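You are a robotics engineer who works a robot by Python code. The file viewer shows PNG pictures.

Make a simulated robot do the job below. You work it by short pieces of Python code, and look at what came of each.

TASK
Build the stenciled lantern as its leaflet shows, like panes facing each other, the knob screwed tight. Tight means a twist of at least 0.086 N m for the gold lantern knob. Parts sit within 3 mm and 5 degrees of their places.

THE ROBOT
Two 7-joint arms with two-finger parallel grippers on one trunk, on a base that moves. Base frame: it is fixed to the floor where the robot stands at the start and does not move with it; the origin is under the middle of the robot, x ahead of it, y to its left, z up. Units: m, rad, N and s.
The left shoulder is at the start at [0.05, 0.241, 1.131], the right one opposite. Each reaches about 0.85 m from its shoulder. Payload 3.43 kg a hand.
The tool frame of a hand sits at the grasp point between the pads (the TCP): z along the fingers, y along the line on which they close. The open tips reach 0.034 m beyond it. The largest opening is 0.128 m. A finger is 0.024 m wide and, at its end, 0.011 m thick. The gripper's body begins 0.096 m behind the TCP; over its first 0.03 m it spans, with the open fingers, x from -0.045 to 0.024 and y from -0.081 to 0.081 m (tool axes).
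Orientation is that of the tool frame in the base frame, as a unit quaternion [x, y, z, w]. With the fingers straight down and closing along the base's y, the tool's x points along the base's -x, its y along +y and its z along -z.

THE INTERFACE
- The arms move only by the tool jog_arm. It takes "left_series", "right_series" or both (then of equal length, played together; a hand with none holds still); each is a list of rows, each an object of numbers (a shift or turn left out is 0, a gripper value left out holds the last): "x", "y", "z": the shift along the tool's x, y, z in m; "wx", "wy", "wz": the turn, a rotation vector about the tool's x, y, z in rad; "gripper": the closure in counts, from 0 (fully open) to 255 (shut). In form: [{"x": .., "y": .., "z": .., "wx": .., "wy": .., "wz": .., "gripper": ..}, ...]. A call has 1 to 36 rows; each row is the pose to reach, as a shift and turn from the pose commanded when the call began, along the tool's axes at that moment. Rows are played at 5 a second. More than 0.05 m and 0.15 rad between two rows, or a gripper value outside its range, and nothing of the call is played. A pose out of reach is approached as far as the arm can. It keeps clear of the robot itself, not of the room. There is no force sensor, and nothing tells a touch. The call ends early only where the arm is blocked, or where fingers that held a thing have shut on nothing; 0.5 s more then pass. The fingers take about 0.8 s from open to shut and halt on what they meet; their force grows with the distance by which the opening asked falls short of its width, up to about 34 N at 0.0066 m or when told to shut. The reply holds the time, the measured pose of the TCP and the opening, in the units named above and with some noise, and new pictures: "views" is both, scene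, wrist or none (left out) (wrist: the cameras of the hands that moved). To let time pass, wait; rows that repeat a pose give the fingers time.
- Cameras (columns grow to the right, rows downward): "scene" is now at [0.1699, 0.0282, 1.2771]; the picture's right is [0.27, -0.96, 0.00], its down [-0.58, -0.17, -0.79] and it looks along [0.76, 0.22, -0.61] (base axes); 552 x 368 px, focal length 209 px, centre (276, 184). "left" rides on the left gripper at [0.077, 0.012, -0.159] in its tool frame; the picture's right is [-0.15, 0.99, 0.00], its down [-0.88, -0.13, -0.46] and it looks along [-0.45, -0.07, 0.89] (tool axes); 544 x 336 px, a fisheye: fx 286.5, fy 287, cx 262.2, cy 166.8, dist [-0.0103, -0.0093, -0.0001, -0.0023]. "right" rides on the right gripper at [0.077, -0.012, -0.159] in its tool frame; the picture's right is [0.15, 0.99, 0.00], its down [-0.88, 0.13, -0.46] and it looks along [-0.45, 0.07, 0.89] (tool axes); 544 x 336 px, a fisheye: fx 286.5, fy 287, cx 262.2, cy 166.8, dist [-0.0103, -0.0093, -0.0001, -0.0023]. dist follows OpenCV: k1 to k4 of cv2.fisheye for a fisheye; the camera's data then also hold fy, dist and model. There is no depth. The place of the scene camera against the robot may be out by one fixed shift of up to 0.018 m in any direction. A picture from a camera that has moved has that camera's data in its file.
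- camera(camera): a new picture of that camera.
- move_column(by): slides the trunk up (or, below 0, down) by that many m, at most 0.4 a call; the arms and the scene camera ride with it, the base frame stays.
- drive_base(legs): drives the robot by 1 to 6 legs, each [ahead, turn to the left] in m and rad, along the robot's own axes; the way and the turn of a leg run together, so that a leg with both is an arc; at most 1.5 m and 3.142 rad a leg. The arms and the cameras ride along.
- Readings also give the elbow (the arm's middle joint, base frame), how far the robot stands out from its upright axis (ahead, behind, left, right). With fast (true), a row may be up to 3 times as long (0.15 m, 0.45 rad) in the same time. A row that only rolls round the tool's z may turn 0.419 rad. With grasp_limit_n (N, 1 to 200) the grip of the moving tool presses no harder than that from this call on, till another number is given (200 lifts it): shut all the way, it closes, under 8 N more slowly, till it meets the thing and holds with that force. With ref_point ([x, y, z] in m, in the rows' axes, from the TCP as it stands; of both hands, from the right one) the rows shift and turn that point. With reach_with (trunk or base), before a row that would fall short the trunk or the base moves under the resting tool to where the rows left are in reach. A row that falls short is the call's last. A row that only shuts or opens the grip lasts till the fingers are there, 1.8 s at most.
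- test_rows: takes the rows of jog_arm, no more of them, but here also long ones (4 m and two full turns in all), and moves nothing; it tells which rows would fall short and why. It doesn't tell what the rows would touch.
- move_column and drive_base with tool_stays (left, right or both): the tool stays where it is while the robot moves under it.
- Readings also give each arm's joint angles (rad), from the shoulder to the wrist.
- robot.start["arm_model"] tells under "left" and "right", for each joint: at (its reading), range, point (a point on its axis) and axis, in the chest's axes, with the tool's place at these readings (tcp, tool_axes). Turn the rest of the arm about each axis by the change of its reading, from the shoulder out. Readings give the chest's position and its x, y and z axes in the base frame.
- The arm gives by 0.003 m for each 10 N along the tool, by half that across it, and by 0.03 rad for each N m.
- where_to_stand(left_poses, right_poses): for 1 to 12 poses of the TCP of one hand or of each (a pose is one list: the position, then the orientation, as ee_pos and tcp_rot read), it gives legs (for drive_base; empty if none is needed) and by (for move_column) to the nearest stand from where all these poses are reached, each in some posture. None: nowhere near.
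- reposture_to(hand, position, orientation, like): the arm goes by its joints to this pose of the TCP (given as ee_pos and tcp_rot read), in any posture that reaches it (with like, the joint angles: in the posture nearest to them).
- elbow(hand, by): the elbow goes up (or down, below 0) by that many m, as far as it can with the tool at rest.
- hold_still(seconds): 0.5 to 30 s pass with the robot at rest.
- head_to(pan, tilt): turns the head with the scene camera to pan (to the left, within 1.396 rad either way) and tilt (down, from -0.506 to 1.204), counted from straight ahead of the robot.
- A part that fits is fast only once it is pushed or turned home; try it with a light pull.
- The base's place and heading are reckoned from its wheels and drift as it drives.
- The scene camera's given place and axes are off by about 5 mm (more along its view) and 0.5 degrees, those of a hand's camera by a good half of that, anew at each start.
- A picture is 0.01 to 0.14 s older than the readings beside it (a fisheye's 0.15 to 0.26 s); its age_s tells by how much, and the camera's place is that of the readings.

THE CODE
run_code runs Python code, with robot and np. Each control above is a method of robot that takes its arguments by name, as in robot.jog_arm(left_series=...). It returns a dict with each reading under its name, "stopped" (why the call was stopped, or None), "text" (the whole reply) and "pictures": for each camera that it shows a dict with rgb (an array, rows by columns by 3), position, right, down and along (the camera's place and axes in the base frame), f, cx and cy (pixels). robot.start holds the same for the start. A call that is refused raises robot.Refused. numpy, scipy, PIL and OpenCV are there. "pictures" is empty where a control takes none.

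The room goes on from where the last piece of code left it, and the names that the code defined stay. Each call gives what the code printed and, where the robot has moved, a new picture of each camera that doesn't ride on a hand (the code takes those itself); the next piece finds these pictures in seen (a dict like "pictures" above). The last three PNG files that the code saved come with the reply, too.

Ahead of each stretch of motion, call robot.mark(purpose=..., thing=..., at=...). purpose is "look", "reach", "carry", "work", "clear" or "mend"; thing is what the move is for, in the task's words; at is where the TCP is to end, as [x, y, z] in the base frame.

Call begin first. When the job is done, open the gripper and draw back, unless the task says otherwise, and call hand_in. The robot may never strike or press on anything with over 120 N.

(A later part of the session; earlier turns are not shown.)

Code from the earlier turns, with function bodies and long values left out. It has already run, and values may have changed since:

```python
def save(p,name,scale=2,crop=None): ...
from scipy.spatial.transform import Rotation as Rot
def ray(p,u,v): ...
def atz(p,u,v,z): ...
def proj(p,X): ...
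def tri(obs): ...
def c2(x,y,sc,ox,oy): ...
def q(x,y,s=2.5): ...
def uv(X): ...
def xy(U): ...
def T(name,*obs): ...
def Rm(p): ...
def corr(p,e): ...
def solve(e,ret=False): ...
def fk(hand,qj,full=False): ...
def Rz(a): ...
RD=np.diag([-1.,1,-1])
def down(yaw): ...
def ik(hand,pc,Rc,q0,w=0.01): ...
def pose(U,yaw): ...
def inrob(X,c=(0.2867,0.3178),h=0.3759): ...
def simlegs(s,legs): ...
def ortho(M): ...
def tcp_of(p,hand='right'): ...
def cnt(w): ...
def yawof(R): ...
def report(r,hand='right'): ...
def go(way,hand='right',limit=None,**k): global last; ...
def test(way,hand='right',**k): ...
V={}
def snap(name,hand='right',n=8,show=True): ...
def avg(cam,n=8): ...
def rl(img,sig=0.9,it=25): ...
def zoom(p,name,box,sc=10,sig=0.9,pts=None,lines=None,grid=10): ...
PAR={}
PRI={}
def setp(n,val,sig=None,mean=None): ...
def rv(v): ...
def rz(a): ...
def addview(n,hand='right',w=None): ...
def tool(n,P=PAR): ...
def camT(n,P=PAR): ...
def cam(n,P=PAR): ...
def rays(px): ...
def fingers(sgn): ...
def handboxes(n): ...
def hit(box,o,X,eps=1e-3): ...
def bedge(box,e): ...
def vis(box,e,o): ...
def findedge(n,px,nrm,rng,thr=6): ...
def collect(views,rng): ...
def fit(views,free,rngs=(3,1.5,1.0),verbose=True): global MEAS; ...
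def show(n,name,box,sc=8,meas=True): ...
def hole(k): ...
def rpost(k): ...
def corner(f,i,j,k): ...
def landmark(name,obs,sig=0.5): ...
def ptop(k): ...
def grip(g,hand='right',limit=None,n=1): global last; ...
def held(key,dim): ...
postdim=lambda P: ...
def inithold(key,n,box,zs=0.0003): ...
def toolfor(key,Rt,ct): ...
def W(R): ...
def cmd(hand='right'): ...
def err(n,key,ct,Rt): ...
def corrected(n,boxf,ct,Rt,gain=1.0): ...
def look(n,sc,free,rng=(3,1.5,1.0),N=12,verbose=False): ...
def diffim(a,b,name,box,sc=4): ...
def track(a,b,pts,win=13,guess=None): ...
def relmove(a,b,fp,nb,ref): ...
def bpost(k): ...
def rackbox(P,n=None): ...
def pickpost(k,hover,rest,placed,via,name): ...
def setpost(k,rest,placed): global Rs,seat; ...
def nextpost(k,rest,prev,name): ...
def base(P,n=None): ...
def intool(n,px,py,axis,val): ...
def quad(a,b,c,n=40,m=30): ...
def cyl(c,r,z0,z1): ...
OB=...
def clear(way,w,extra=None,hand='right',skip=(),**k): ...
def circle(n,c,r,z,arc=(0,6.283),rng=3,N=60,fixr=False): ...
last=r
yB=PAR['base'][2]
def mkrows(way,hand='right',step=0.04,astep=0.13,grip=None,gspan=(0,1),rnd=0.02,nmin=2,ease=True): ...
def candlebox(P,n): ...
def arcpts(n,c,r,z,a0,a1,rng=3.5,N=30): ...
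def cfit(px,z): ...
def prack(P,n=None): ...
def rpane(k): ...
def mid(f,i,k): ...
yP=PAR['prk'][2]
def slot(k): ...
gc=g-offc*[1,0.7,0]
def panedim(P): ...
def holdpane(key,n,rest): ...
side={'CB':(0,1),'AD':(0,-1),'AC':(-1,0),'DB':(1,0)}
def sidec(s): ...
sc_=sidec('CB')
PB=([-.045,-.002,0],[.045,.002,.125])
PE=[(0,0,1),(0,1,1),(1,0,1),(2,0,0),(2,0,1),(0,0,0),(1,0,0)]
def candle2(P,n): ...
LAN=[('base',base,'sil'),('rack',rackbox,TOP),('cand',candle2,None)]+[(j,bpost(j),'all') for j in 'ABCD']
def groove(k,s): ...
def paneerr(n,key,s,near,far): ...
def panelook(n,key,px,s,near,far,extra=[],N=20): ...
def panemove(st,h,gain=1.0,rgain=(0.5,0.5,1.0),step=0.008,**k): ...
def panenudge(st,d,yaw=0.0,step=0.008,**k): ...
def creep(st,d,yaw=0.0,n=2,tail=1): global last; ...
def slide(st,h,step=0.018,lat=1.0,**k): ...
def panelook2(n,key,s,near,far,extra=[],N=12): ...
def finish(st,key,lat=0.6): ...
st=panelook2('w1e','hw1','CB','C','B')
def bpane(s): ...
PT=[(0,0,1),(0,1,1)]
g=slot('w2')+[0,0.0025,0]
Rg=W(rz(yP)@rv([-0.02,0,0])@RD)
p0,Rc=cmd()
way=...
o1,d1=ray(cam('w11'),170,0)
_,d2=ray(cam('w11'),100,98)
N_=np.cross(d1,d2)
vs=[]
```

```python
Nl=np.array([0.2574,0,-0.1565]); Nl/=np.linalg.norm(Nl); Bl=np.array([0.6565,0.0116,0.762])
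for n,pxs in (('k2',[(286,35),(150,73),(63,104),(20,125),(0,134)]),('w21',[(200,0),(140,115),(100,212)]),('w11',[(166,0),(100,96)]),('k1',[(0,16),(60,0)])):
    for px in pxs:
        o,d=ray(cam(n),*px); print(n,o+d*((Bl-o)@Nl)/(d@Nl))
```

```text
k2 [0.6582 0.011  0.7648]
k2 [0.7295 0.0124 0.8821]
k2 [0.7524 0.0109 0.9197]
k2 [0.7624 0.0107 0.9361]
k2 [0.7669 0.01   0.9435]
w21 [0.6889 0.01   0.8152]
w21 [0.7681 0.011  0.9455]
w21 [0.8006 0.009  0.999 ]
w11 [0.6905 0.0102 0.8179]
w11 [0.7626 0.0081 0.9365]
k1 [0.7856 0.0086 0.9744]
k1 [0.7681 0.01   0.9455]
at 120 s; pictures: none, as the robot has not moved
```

```python
gc=g.copy()
go([(gc,Rg)],step=0.022,ease=False); grip(255)
holdpane('hw2','w22',['g2','g1']); show('w22','b.png',(0,0,460,300),2.5)
PRI['hw2'][0][4]=Rot.from_matrix(tool('w22')[0].T@rz(yP)@RD).as_rotvec()[1]; PRI['hw2'][1][4]=0.004; PRI['hw2'][1][5]=0.002
sc_=sidec('AD')
way=[(gc+[0,0.0008,0.035],Rg,0.02),(gc+[0.0,0.012,0.10],yP),([0.90,0.085,1.06],-0.15),([0.935,-0.15,1.08],-0.4),(sc_+[0,0,0.16],yB),(sc_+[0,0,0.138],yB,0.015)]
clear(way,0.003,extra=PB,skip=('w2',)); test(way)
```

```text
t 121.5 stop None tcp [0.791  0.084  0.8868] ypr [-0.0259 -0.0008 -0.0184] w 0.0277 
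   elbow [ 0.8587 -0.1896  1.2145] q [1.508, 1.227, -1.906, 2.217, -1.827, 1.293, -1.241] chest [0.3515 0.0321 1.2297]
t 122.2 stop None tcp [0.791  0.0841 0.8868] ypr [-0.0259 -0.0008 -0.0184] w 0.0018 
   elbow [ 0.8587 -0.1896  1.2145] q [1.508, 1.227, -1.904, 2.217, -1.827, 1.293, -1.241] chest [0.3515 0.0321 1.2296]
w22 cam-tcp [0.7905 0.0846 0.8859] [-0.0261  0.0008 -0.0202] cmd [0.7923 0.0845 0.886 ] [-0.0274  0.0005 -0.02  ]
hw2 [-0.0002  0.     -0.0027  0.007  -0.0027 -0.002 ] [ 0.0006  0.001   0.0008 -0.0009 -0.0006  0.0012] [0.7914 0.0853 0.8871]
clearance {'leaf': (0.011, [0.792, 0.085, 0.893]), 'bowl': (0.048, [0.792, 0.085, 0.893]), 'g2': (0.054, [0.792, 0.085, 0.893]), 'posts': (0.002, [0.942, -0.276, 1.048]), 'CB': (0.044, [0.936, -0.173, 1.078])}
20 every row is in reach
at 122 s; pictures: scene, b.png
```

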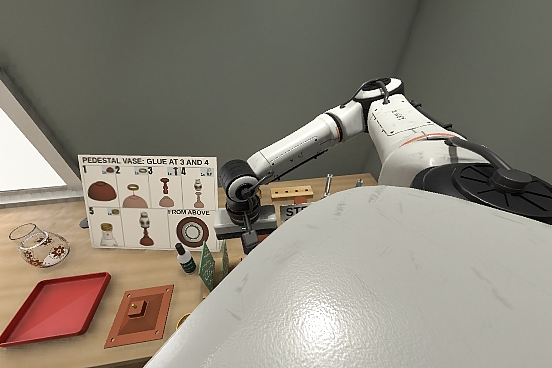

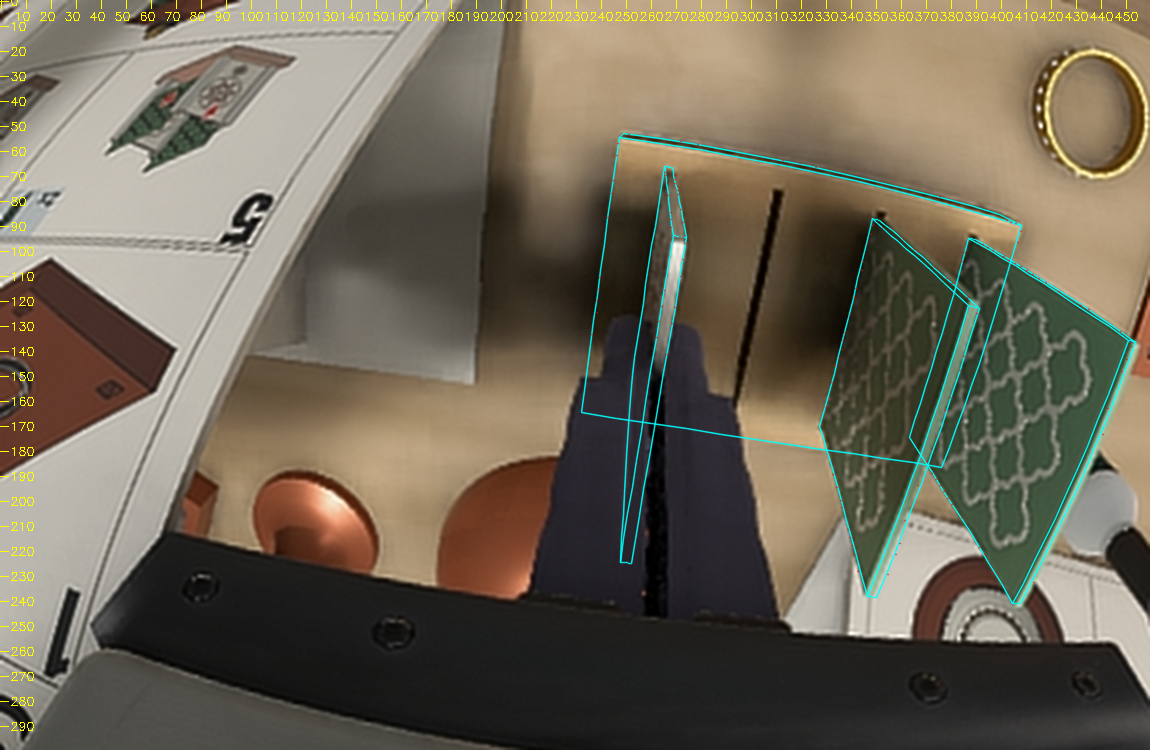

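```python
robot.mark(purpose='carry',thing='second white pane',at=list(xy(sc_+[0,0,-0.004])))
go(way)
EX=[('CB',bpane('CB'),None)]
def hoverlook(n,key,s,near,far):
    look(n,LAN+EX+[(key,held(key,panedim),PE)],[key],rng=(3,1.5,1.0),N=20); print(PAR[key],PAR['v_'+n])
    st=paneerr(n,key,s,near,far); print(proj(cam(n),mid(held(key,panedim),0,0)(PAR,n)))
    zoom(V[n],'a.png',(250,42,290,102),16,grid=5); show(n,'b.png',(150,0,400,200),5); return st
st=hoverlook('w23','hw2','AD','A','D')
```

```text
t 126.4 stop None tcp [ 0.942  -0.2767  1.0477] ypr [-0.4411 -0.003  -0.0033] w 0.0018 
   elbow [ 0.6642 -0.3879  1.256 ] q [1.417, 2.164, -1.347, 1.744, -1.473, 1.648, -2.265] chest [0.3513 0.034  1.2286]
w23 cam-tcp [ 0.941  -0.2754  1.0474] [-0.4413 -0.004  -0.0018] cmd [ 0.9419 -0.2757  1.0481] [-0.4395  0.     -0.    ]
[-0.0014 -0.0001 -0.0028  0.0017 -0.0007  0.0001] [-0.0004  0.0003  0.0005  0.0014 -0.0006  0.0011]
near corner (along, across, up) mm [ 1.3981 -0.5175 14.456 ] far [ 1.1757 -0.1819 14.9093] rot [-0.0001 -0.0051  0.0038] tool-cmd [-0.7814  0.0033  0.0252]
[[267.4176  67.3309]]
at 126 s; pictures: scene, a.png, b.png
```

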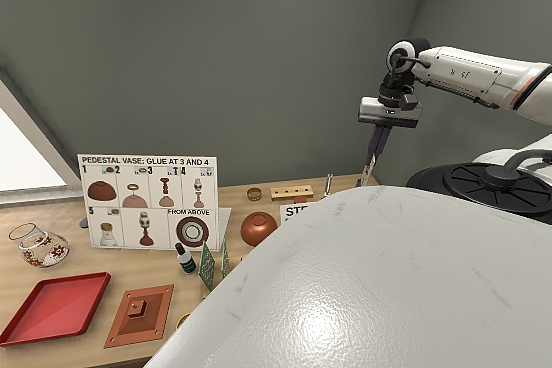

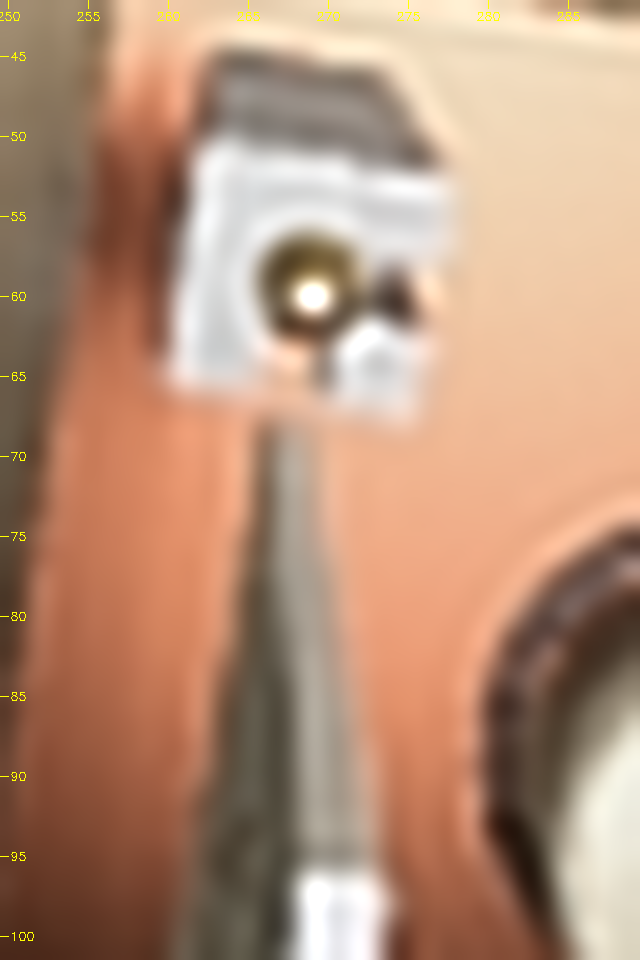

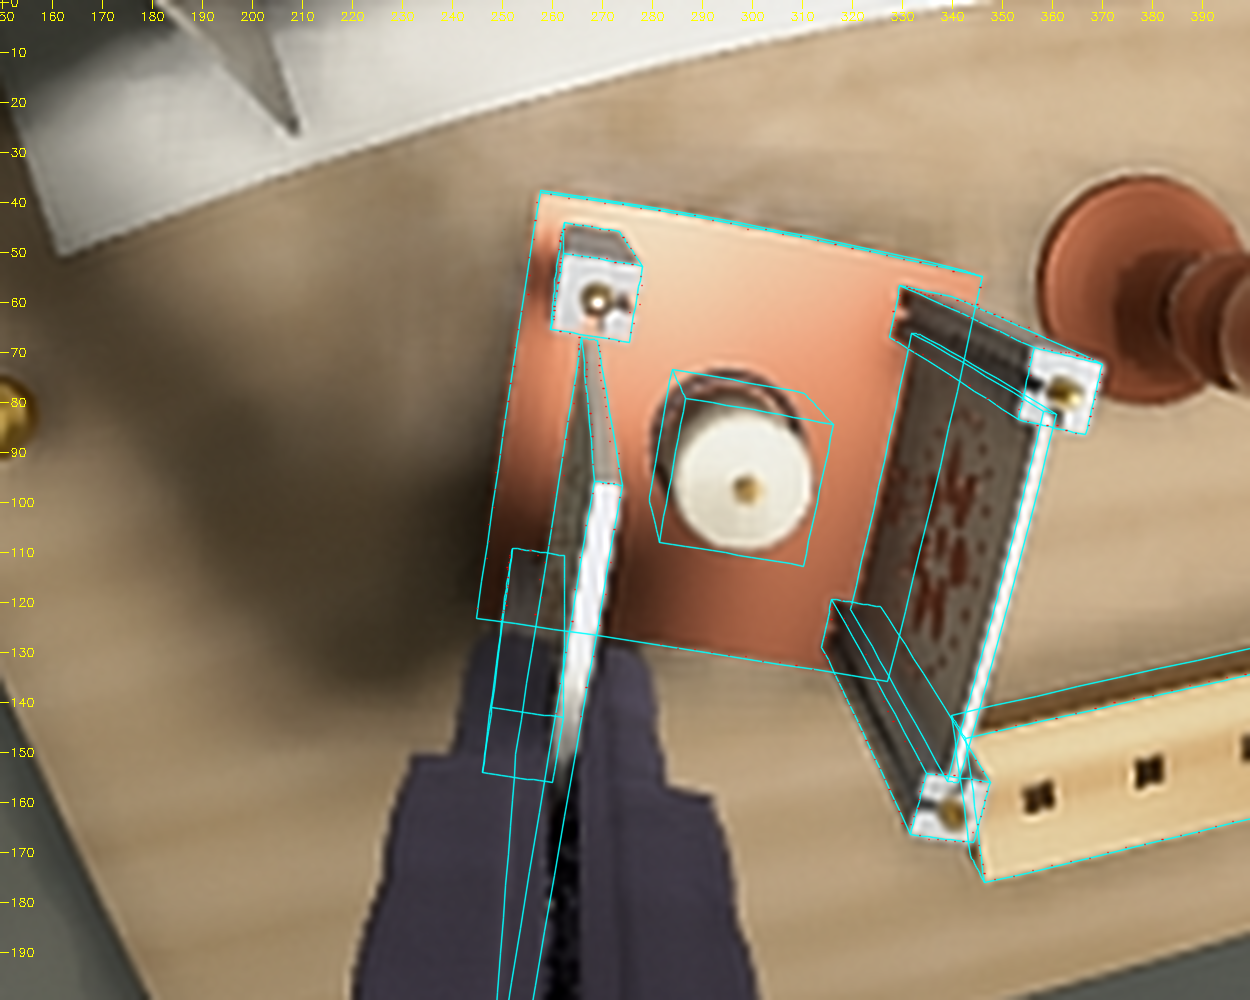

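```python
px2=(267.5,67.8)
creep(st,[-1.5,0.3,-12.3],n=4)
st=panelook('w24','hw2',px2,'AD','A','D',EX,N=12)
zoom(V['w24'],'a.png',(250,42,290,102),12,grid=5)
```

```text
t 127.5 stop None tcp [ 0.9388 -0.2754  1.036 ] ypr [-0.4411 -0.0037 -0.0015] w 0.0018 
   elbow [ 0.6615 -0.3835  1.2541] q [1.419, 2.171, -1.382, 1.761, -1.477, 1.613, -2.258] chest [0.3512 0.034  1.2286]
w24 cam-tcp [ 0.9399 -0.2737  1.0357] [-0.44   -0.0038 -0.0007] cmd [ 0.9407 -0.2748  1.0358] [-0.4395  0.     -0.    ]
hw2 [-0.0014 -0.0001 -0.0027  0.0009 -0.003   0.0004] v [ 0.0013 -0.0001  0.0006  0.0004 -0.0007  0.0001]
near corner (along, across, up) mm [0.7926 0.3192 2.6846] far [0.5689 0.661  3.3259] rot [ 0.0008 -0.0072  0.0038] tool-cmd [-0.0782  0.1604  0.672 ]
at 128 s; pictures: scene, a.png
```

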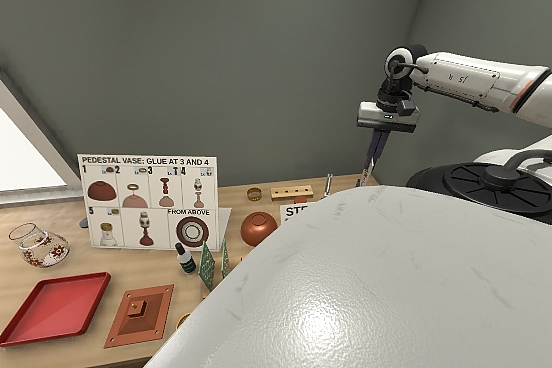

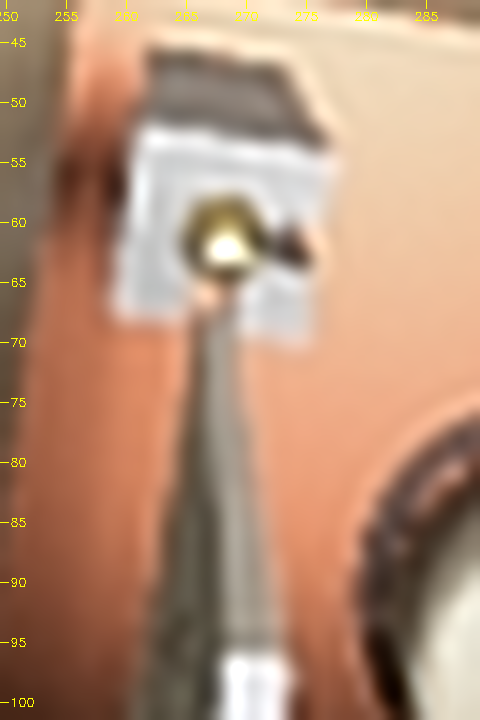

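```python
creep(st,[-0.6,-0.55,-5.2],n=4)
st=panelook('w25','hw2',px2,'AD','A','D',EX,N=12)
zoom(V['w25'],'a.png',(250,42,290,102),12,grid=5)
```

```text
t 128.6 stop None tcp [ 0.9407 -0.2752  1.0307] ypr [-0.4411 -0.0037 -0.0015] w 0.0018 
   elbow [ 0.6615 -0.3835  1.2541] q [1.419, 2.173, -1.398, 1.761, -1.48, 1.597, -2.26] chest [0.3512 0.034  1.2286]
w25 cam-tcp [ 0.9386 -0.2737  1.0321] [-0.4408 -0.0024  0.0004] cmd [ 0.9399 -0.2751  1.0306] [-0.4395  0.     -0.    ]
hw2 [-0.0014 -0.0001 -0.0027  0.0008 -0.0034  0.0002] v [ 0.0002 -0.0007 -0.0006 -0.0009 -0.0011  0.0005]
near corner (along, across, up) mm [ 0.3325 -0.4503 -2.9151] far [ 0.1092 -0.1197 -2.3148] rot [ 0.0003 -0.0067  0.0037] tool-cmd [ 0.0323 -0.0792  0.261 ]
at 129 s; pictures: scene, a.png
```

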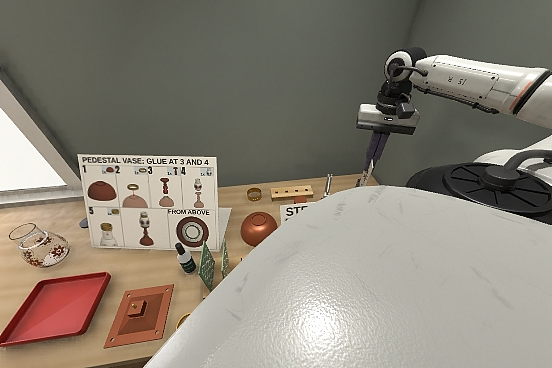

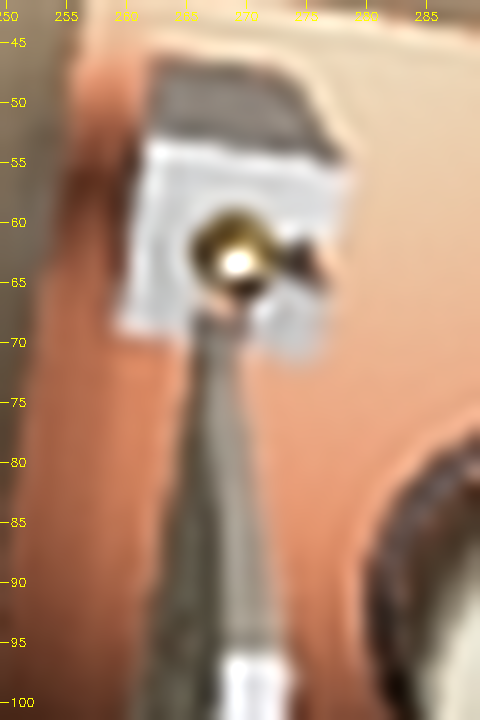

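```python
def seatpane(st,key,pre,s,near,far,name):
    finish(st,key)
    st=panelook2(pre+'e',key,s,near,far,EX)
    assert st[0][2]<PAR['bdim'][0]+0.0025
    p0,Rc=cmd(); robot.mark(purpose='clear',thing=name,at=list(xy(p0+[0,0,0.08])))
    grip(cnt(0.022))
    look(pre+'f',LAN+EX+[(s,bpane(s),PT)],['s'+s,'bA','bB','bC','bD'],verbose=True); zoom(V[pre+'f'],'a.png',(60,0,480,260),3.2,grid=20)
    EX.append((s,bpane(s),None)); OB[s]=quad(groove(near,s),groove(far,s),groove(near,s)-[0,0,.128],15,20)
seatpane(st,'hw2','w2','AD','A','D','second white pane'); OB.pop('w2');
```

```text
t 130.7 stop None tcp [ 0.9399 -0.275   0.9041] ypr [-0.4411 -0.0019 -0.0007] w 0.0018 
   elbow [ 0.6773 -0.3797  1.241 ] q [1.457, 2.11, -1.806, 1.728, -1.566, 1.23, -2.248] chest [0.3509 0.0341 1.229 ]
w2e cam-tcp [ 0.9395 -0.273   0.906 ] [-0.4412 -0.0007  0.0017] cmd [ 0.9399 -0.2748  0.904 ] [-0.4395  0.     -0.    ]
v [-0.0001 -0.0003 -0.0005 -0.0006 -0.0024  0.0004]
near corner (along, across, up) mm [  -0.4624    0.3536 -129.1351] far [  -0.6849    0.6339 -128.632 ] rot [ 0.0015 -0.0057  0.0032] tool-cmd [-0.2442  0.5658  0.6084]
t 131.5 stop None tcp [ 0.9403 -0.2731  0.9032] ypr [-0.4411 -0.0019 -0.0007] w 0.0218 
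   elbow [ 0.6762 -0.3788  1.2419] q [1.457, 2.11, -1.81, 1.728, -1.566, 1.227, -2.248] chest [0.3511 0.0341 1.229 ]
w2f cam-tcp [ 0.9393 -0.2734  0.9049] [-0.4395 -0.0012 -0.0002] cmd [ 0.9399 -0.2748  0.904 ] [-0.4395  0.     -0.    ]
edges 36 pts 430 med|r| 0.145
  v_w2f [ 0.     -0.0011 -0.0009  0.0008 -0.0017 -0.0006] +- [0.0002 0.0002 0.0002 0.0009 0.001  0.0008]
  sAD [ 0.     -0.0008 -0.0017  0.0038] +- [0.001  0.0002 0.0026 0.0027]
  bA [ 0.0002  0.0002 -0.002  -0.0006  0.0108] +- [0.0002 0.0001 0.0013 0.0014 0.0067]
  bB [ 0.0002  0.0004 -0.0003 -0.0001  0.0054] +- [0.0002 0.0002 0.0026 0.0027 0.0163]
  bC [0.0002 0.0003 0.0013 0.0006 0.0075] +- [0.0001 0.0002 0.0015 0.0014 0.0069]
  bD [-0.0001  0.0001 -0.0037  0.0001  0.0161] +- [0.0002 0.0001 0.0016 0.0029 0.01  ]
at 132 s; pictures: scene, a.png
```

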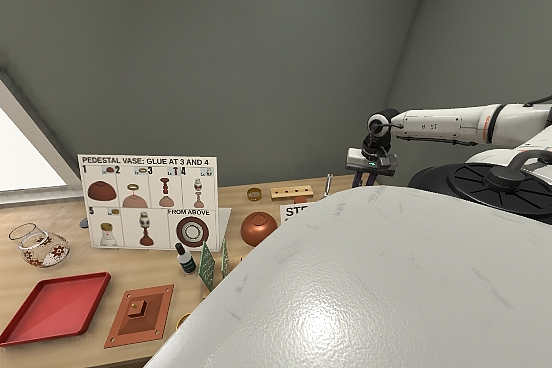

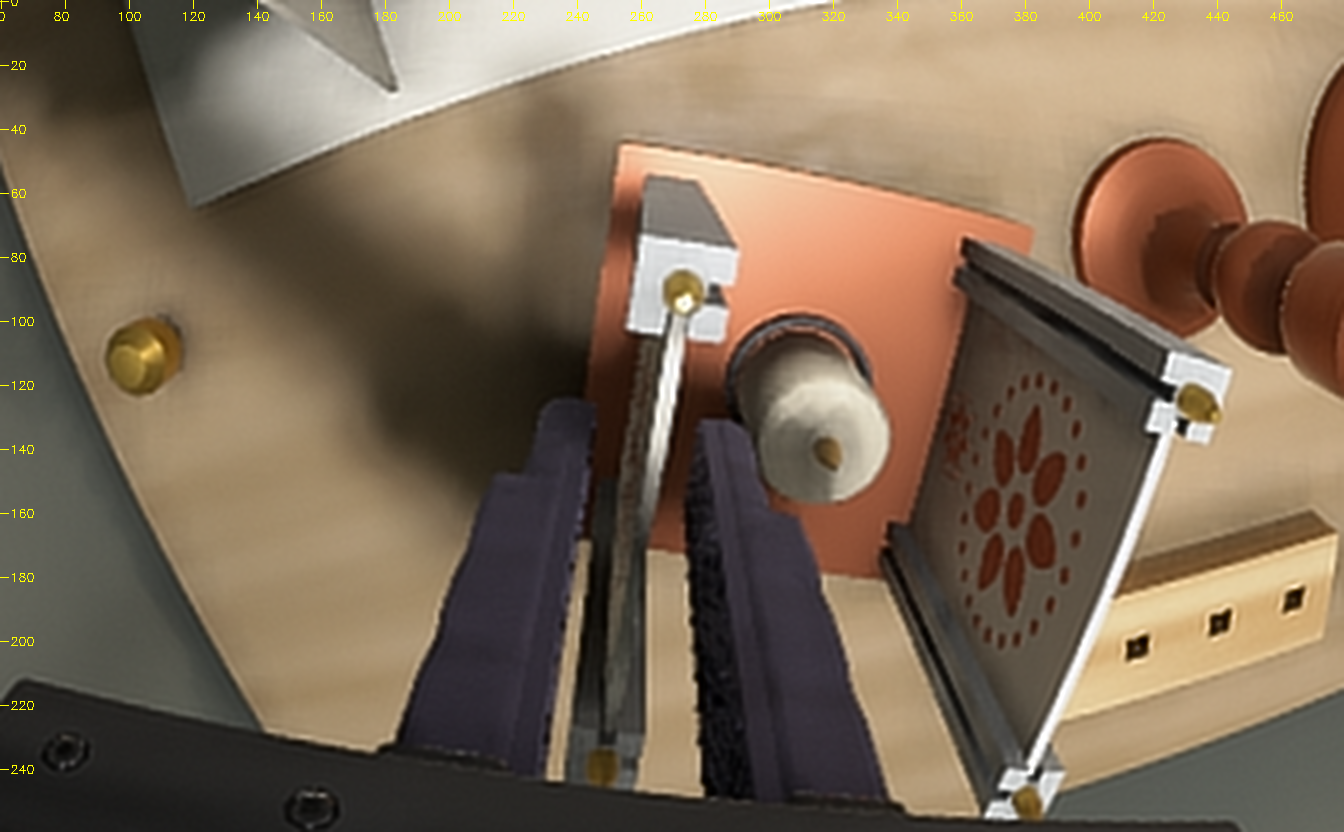

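```python
PAR['pg2'][0]=0.7948
def reachpane(k,rest,name,via):
    global g
    g=slot(k); p0,Rc=cmd()
    way=[(p0+[0,0,0.075],W(Rc))]+via+[(g+[0.005,0,0.10],yP),(g+[0,0.0,0.055],yP)]
    clear(way+[(g,yP)],0.022,skip=(k,)); assert test(way)['text'].startswith('every')
    robot.mark(purpose='reach',thing=name,at=list(xy(g)))
    go(way)
    n=k+'1'; look(n,[('prack',prack,'sil')]+[(j,rpane(j),'all') for j in [k]+rest],['p'+k]); print(PAR['p'+k],PAR['v_'+n],tool(n)[1],g)
    show(n,'a.png',(160,30,400,230),5)
reachpane('g2',['g1'],'first green pane',[([0.93,-0.04,1.01],-0.25),([0.86,0.13,1.01],-0.08)])
```

```text
clearance {'leaf': (0.041, [0.94, -0.275, 0.911]), 'posts': (0.027, [0.94, -0.275, 0.949]), 'AD': (0.01, [0.94, -0.275, 0.911]), 'CB': (0.046, [0.937, -0.201, 0.989]), 'g1': (0.017, [0.795, 0.162, 0.886])}
18 every row is in reach
t 135.6 stop None tcp [0.7953 0.1631 0.9406] ypr [-0.0279 -0.0036 -0.0027] w 0.0218 
   elbow [ 0.8694 -0.1244  1.1909] q [1.33, 1.014, -1.477, 2.068, -1.737, 1.534, -1.218] chest [0.3517 0.0337 1.2317]
g21 cam-tcp [0.7935 0.1643 0.9399] [-0.0292  0.0005 -0.0009] cmd [0.7948 0.1621 0.941 ] [-0.0274  0.     -0.    ]
[ 0.7962  0.1583 -0.0315  0.039 ] [-0.      0.0002 -0.0007  0.0025 -0.0003 -0.0007] [0.7944 0.1639 0.9395] [0.7948 0.1621 0.886 ]
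at 136 s; pictures: scene, a.png
```

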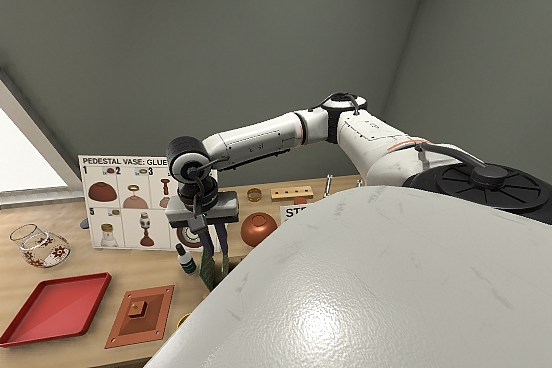

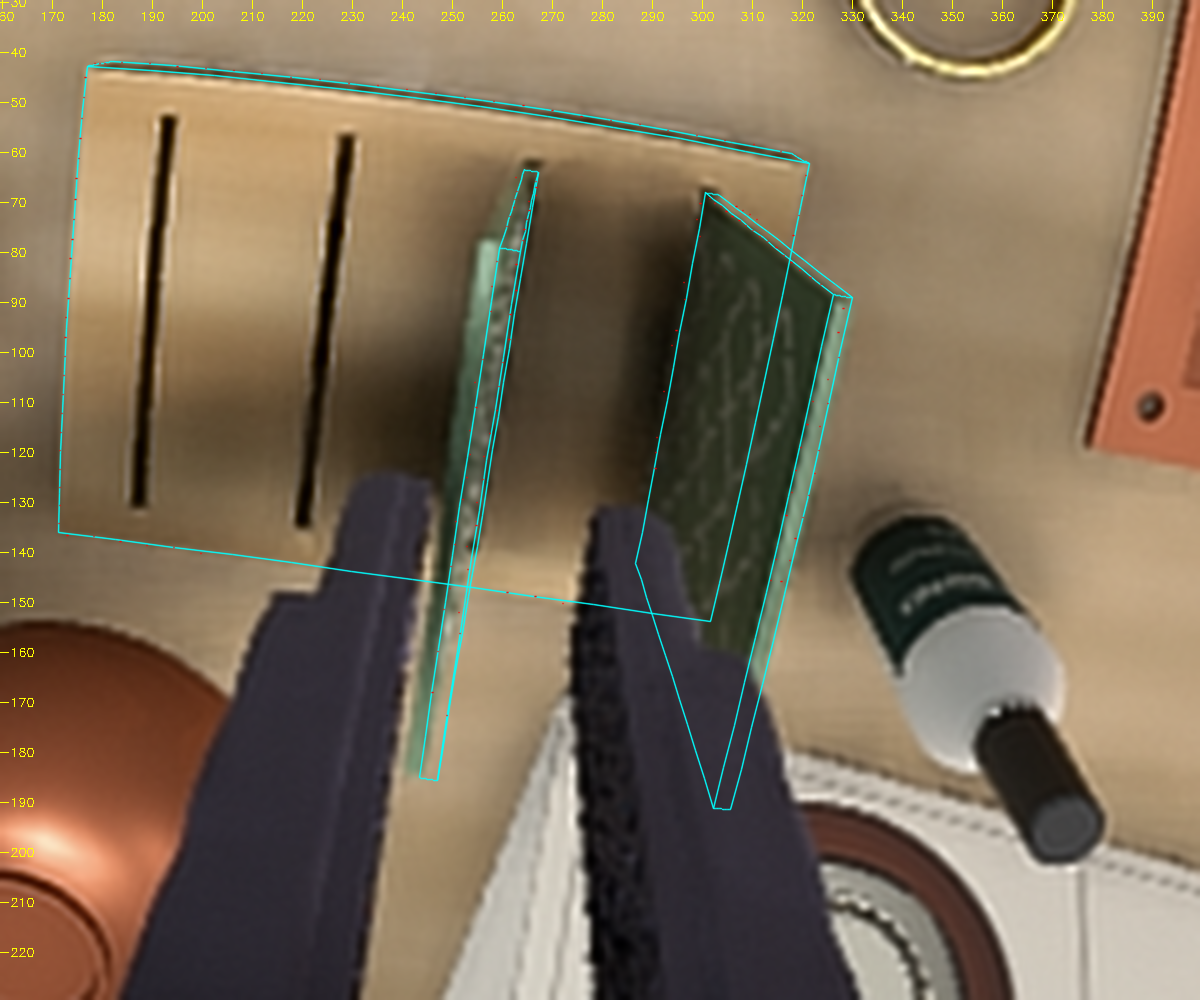

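```python
def takepane(key,pre,gc,rest,s,name,via):
    global sc_
    go([(gc+[0,0,0.044],yP),(gc,yP)],step=0.022,rnd=0.004,ease=False); grip(255)
    holdpane(key,pre+'2',rest); assert 0.001<last['right_grip_width']<0.003
    PRI[key][0][4]=Rot.from_matrix(tool(pre+'2')[0].T@rz(yP)@RD).as_rotvec()[1]; PRI[key][1][4]=0.004; PRI[key][1][5]=0.002
    sc_=sidec(s); y2=yB-np.pi/2
    way=[(gc+[0,0.0,0.035],yP,0.02),(gc+[0.0,0.0,0.10],yP)]+via+[(sc_+[0,0,0.16],y2),(sc_+[0,0,0.138],y2,0.015)]
    clear(way,0.003,extra=PB,skip=(pre,)); assert test(way)['text'].startswith('every')
    robot.mark(purpose='carry',thing=name,at=list(xy(sc_+[0,0,-0.004])))
    return way
way=takepane('hg2','g2',np.array([0.7948,0.1605,0.887]),['g1'],'DB','first green pane',[([0.87,0.11,1.06],-0.35),([0.97,-0.10,1.075],-1.4)])
```

```text
t 136.9 stop None tcp [0.7934 0.1615 0.8858] ypr [-0.0279 -0.0036 -0.0027] w 0.0218 
   elbow [ 0.8678 -0.1259  1.1699] q [1.225, 0.995, -1.531, 2.023, -1.852, 1.431, -1.225] chest [0.3517 0.0337 1.2317]
t 137.6 stop None tcp [0.7934 0.1616 0.8859] ypr [-0.0279 -0.0036 -0.0027] w 0.0017 
   elbow [ 0.8678 -0.1259  1.1699] q [1.225, 0.995, -1.531, 2.023, -1.852, 1.431, -1.223] chest [0.3517 0.0337 1.2317]
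g22 cam-tcp [0.7916 0.1627 0.8863] [-0.03   -0.0005 -0.002 ] cmd [0.7948 0.1605 0.887 ] [-0.0274  0.     -0.    ]
hg2 [-0.0009 -0.0002 -0.0032  0.004  -0.0036 -0.0013] [-0.0011  0.0008  0.      0.0015  0.0016 -0.0013] [0.7915 0.163  0.8861]
clearance {'vleaf': (0.054, [0.795, 0.16, 0.894]), 'g1': (0.028, [0.795, 0.16, 0.894]), 'stick': (0.058, [0.931, -0.018, 1.069]), 'posts': (0.002, [1.009, -0.252, 1.048]), 'CB': (0.014, [1.009, -0.252, 1.048]), 'AD': (0.014, [1.009, -0.252, 1.048])}
23 every row is in reach
at 138 s; pictures: scene
```

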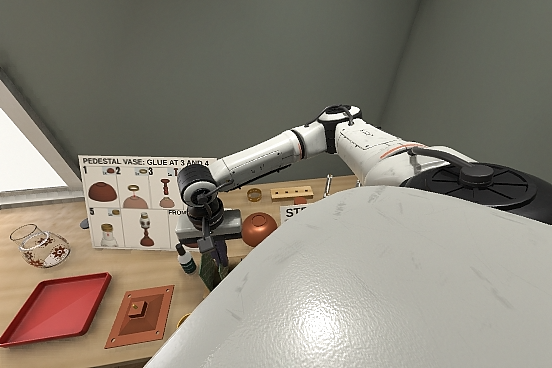

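```python
go(way)
st=hoverlook('g23','hg2','DB','B','D')
```

```text
t 142.6 stop None tcp [ 1.0098 -0.2529  1.0478] ypr [-2.0078  0.0018 -0.0008] w 0.0017 
   elbow [ 0.732  -0.3516  1.2358] q [1.545, 1.913, -1.381, 1.484, -1.578, 1.737, -0.719] chest [0.3516 0.033  1.2283]
g23 cam-tcp [ 1.0092 -0.2518  1.0493] [-2.0066 -0.0005 -0.0011] cmd [ 1.0085 -0.2517  1.0481] [-2.0103  0.     -0.    ]
[-0.002  -0.0001 -0.0032  0.0028 -0.002   0.0001] [ 0.0006  0.0006 -0.0005 -0.0005 -0.0017 -0.0007]
near corner (along, across, up) mm [ 2.1937  0.8871 14.9294] far [ 2.2256  1.5396 15.1775] rot [-0.0001 -0.0025  0.0073] tool-cmd [ 1.5501 -0.0369 -0.03  ]
[[267.0876  68.1767]]
at 143 s; pictures: scene, a.png, b.png
```

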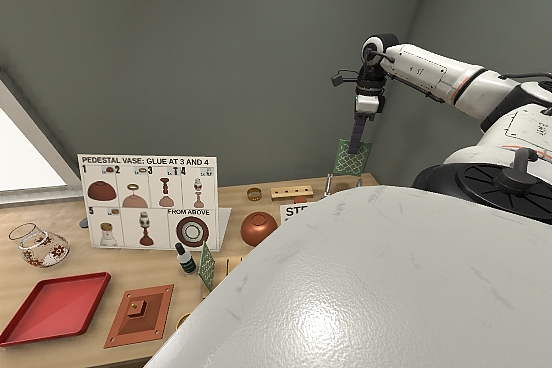

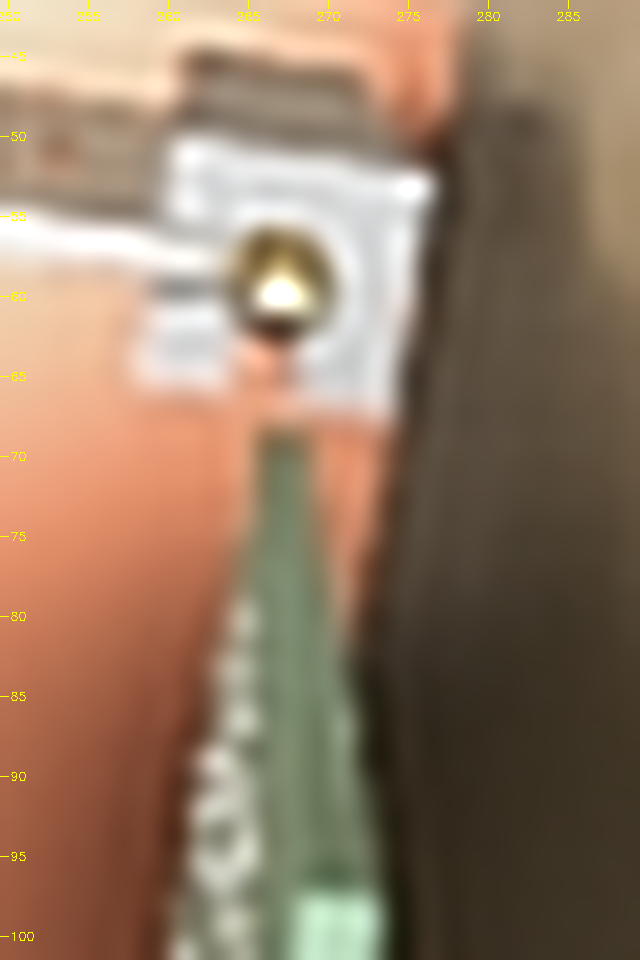

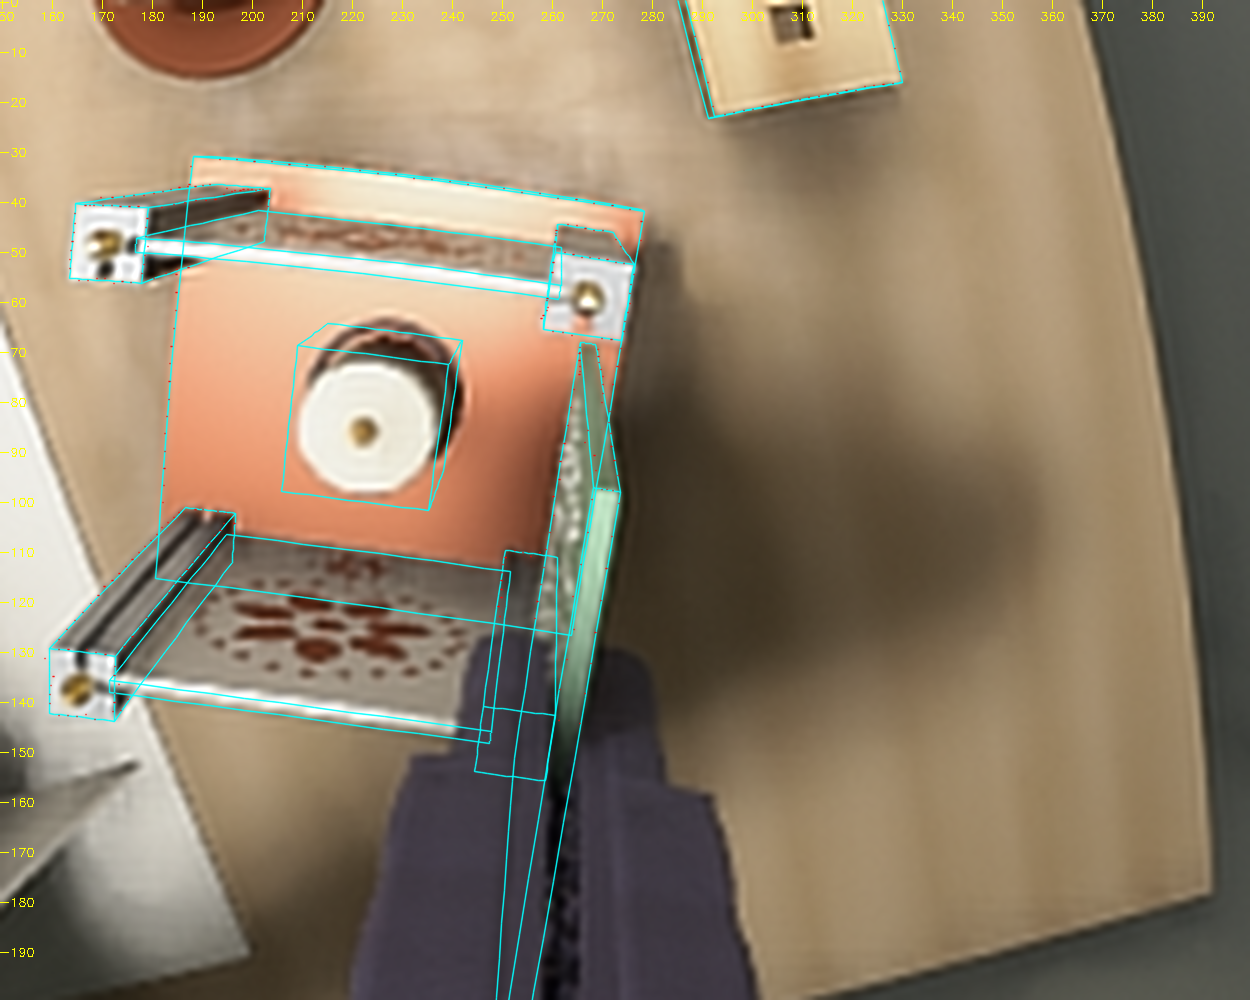

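```python
px3=(267.2,68.1)
creep(st,[-2.0,-1.0,-12.6],yaw=-0.0035,n=4)
st=panelook('g24','hg2',px3,'DB','B','D',EX,N=12)
zoom(V['g24'],'a.png',(250,42,290,102),12,grid=5)
```

```text
t 143.7 stop None tcp [ 1.0086 -0.2492  1.0364] ypr [-2.0078 -0.0008 -0.0018] w 0.0017 
   elbow [ 0.7322 -0.355   1.2371] q [1.534, 1.918, -1.415, 1.496, -1.569, 1.691, -0.712] chest [0.3516 0.033  1.2283]
g24 cam-tcp [ 1.0083 -0.2496  1.0349] [-2.0078  0.0004  0.0009] cmd [ 1.0085 -0.2495  1.0355] [-2.0138  0.     -0.    ]
hg2 [-0.002  -0.0002 -0.0032  0.0023 -0.0016  0.    ] v [ 0.0017 -0.0003 -0.0004 -0.0012 -0.0014  0.0005]
near corner (along, across, up) mm [ 0.187  -0.1312  2.2398] far [0.219  0.5276 2.391 ] rot [-0.0012 -0.0014  0.0074] tool-cmd [ 1.6285 -0.2065 -0.1689]
at 144 s; pictures: scene, a.png
```

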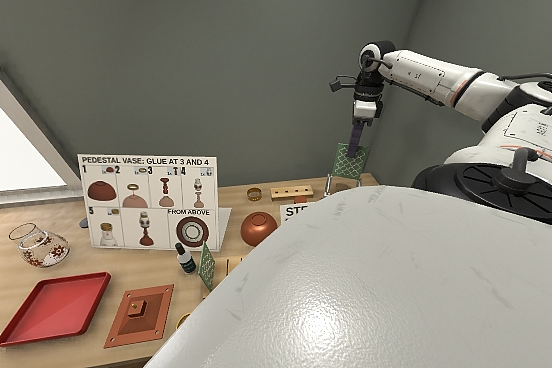

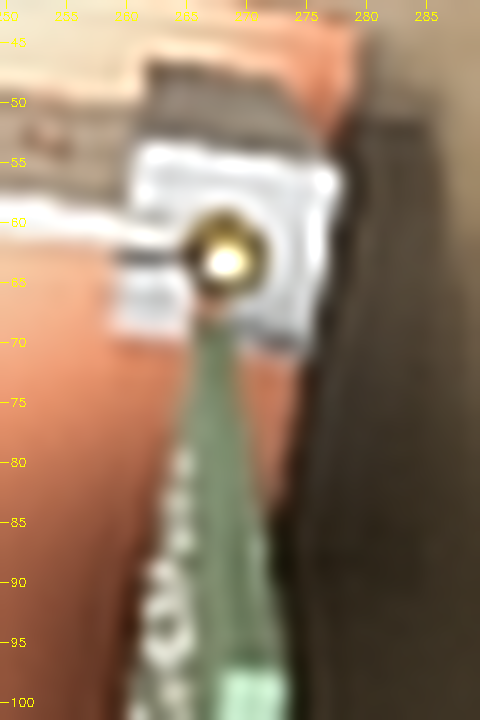

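```python
creep(st,[0,-0.15,-4.8],yaw=-0.002,n=4)
st=panelook('g25','hg2',px3,'DB','B','D',EX,N=12)
zoom(V['g25'],'a.png',(250,42,290,102),12,grid=5)
```

```text
t 144.8 stop None tcp [ 1.0101 -0.2483  1.0304] ypr [-2.0191  0.0011 -0.0026] w 0.0017 
   elbow [ 0.7292 -0.3533  1.2358] q [1.531, 1.92, -1.429, 1.503, -1.566, 1.676, -0.698] chest [0.3516 0.033  1.2283]
g25 cam-tcp [ 1.0083 -0.2481  1.0298] [-2.0161  0.0005 -0.0018] cmd [ 1.0084 -0.2494  1.0307] [-2.0158  0.     -0.    ]
hg2 [-0.002  -0.0001 -0.0032  0.002  -0.0014 -0.0003] v [ 0.0002 -0.0001 -0.0004 -0.     -0.0018  0.0005]
near corner (along, across, up) mm [-0.6361 -0.9841 -3.3218] far [-0.6018 -1.0355 -3.0775] rot [-0.0002 -0.0025 -0.0006] tool-cmd [ 0.9609  1.1516 -0.9173]
at 145 s; pictures: scene, a.png
```

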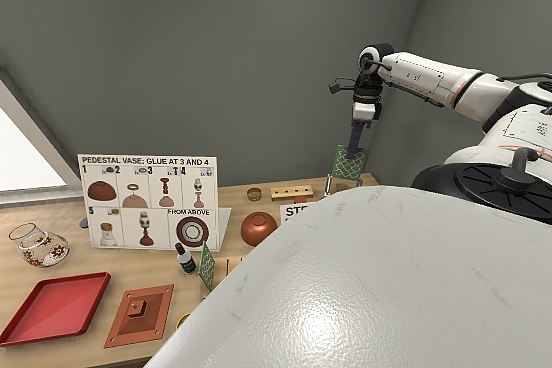

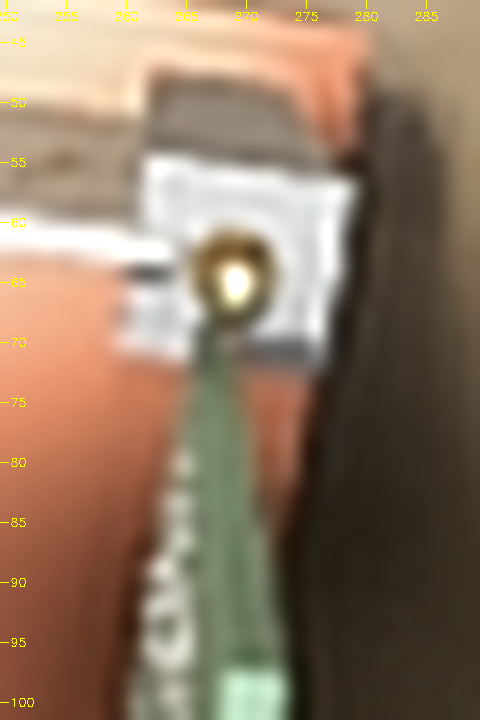

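```python
seatpane(st,'hg2','g2','DB','B','D','first green pane'); OB.pop('g2');
import shutil; shutil.copy('a.png','c.png')
reachpane('g1',[],'second green pane',[([0.95,-0.06,1.01],-1.2),([0.84,0.14,1.01],-0.3)])
```

```text
t 146.8 stop None tcp [ 1.0094 -0.2506  0.9061] ypr [-2.015   0.0018 -0.0008] w 0.0017 
   elbow [ 0.7407 -0.3466  1.229 ] q [1.504, 1.874, -1.815, 1.454, -1.513, 1.271, -0.714] chest [0.3498 0.0323 1.2286]
g2e cam-tcp [ 1.0097 -0.2492  0.906 ] [-2.0159  0.0016 -0.0008] cmd [ 1.0088 -0.25    0.9035] [-2.0158  0.     -0.    ]
v [ 0.0002  0.0002 -0.0005 -0.0023 -0.0062  0.002 ]
near corner (along, across, up) mm [   0.4812    0.3924 -127.553 ] far [   0.5155    0.4859 -127.3343] rot [ 0.0035 -0.0022  0.0011] tool-cmd [0.9821 0.2763 2.0416]
t 147.7 stop None tcp [ 1.0093 -0.2476  0.9037] ypr [-2.015   0.0026  0.0011] w 0.0218 
   elbow [ 0.7394 -0.3465  1.2284] q [1.503, 1.871, -1.82, 1.454, -1.513, 1.264, -0.712] chest [0.3503 0.0327 1.2292]
g2f cam-tcp [ 1.0091 -0.2492  0.9028] [-2.0157  0.0021 -0.0014] cmd [ 1.0088 -0.25    0.9035] [-2.0158  0.     -0.    ]
edges 35 pts 398 med|r| 0.214
  v_g2f [ 0.0017 -0.0002 -0.0018 -0.0013 -0.0037  0.0008] +- [0.0002 0.0002 0.0003 0.0011 0.0011 0.0008]
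  sDB [ 0.      0.     -0.0006 -0.0014] +- [0.001  0.0002 0.0026 0.0028]
  bA [-0.0004  0.0001 -0.0013 -0.0016  0.0023] +- [0.0002 0.0002 0.0027 0.0024 0.0123]
  bB [0.0001 0.0001 0.0008 0.007  0.0213] +- [0.0001 0.0001 0.0015 0.0015 0.0078]
  bC [ 0.      0.0001 -0.0001  0.0063  0.0059] +- [0.0002 0.0002 0.0015 0.0019 0.0078]
  bD [-0.     -0.0002  0.0001 -0.0009  0.0045] +- [0.0002 0.0002 0.003  0.0019 0.0177]
clearance {'posts': (0.027, [1.009, -0.25, 0.91]), 'CB': (0.037, [1.009, -0.25, 0.948]), 'AD': (0.039, [1.009, -0.25, 0.91]), 'DB': (0.01, [1.009, -0.25, 0.935]), 'leaf': (0.055, [0.889, 0.05, 1.01]), 'glue': (0.035, [0.796, 0.202, 0.886])}
21 every row is in reach
t 152.2 stop None tcp [0.7944 0.2016 0.9415] ypr [-0.0259 -0.0023  0.0016] w 0.0218 
   elbow [ 0.8731 -0.0879  1.2017] q [1.445, 0.899, -1.588, 1.955, -1.689, 1.494, -1.211] chest [0.3505 0.0326 1.2296]
g11 cam-tcp [0.7936 0.2014 0.9406] [-0.0244 -0.0002  0.001 ] cmd [0.796  0.2025 0.941 ] [-0.0274  0.     -0.    ]
[ 0.7947  0.2086 -0.0244 -0.0574] [-0.      0.0001  0.0003  0.0001 -0.0001 -0.    ] [0.794  0.2016 0.9414] [0.796  0.2025 0.886 ]
at 152 s; pictures: scene, c.png, a.png
```

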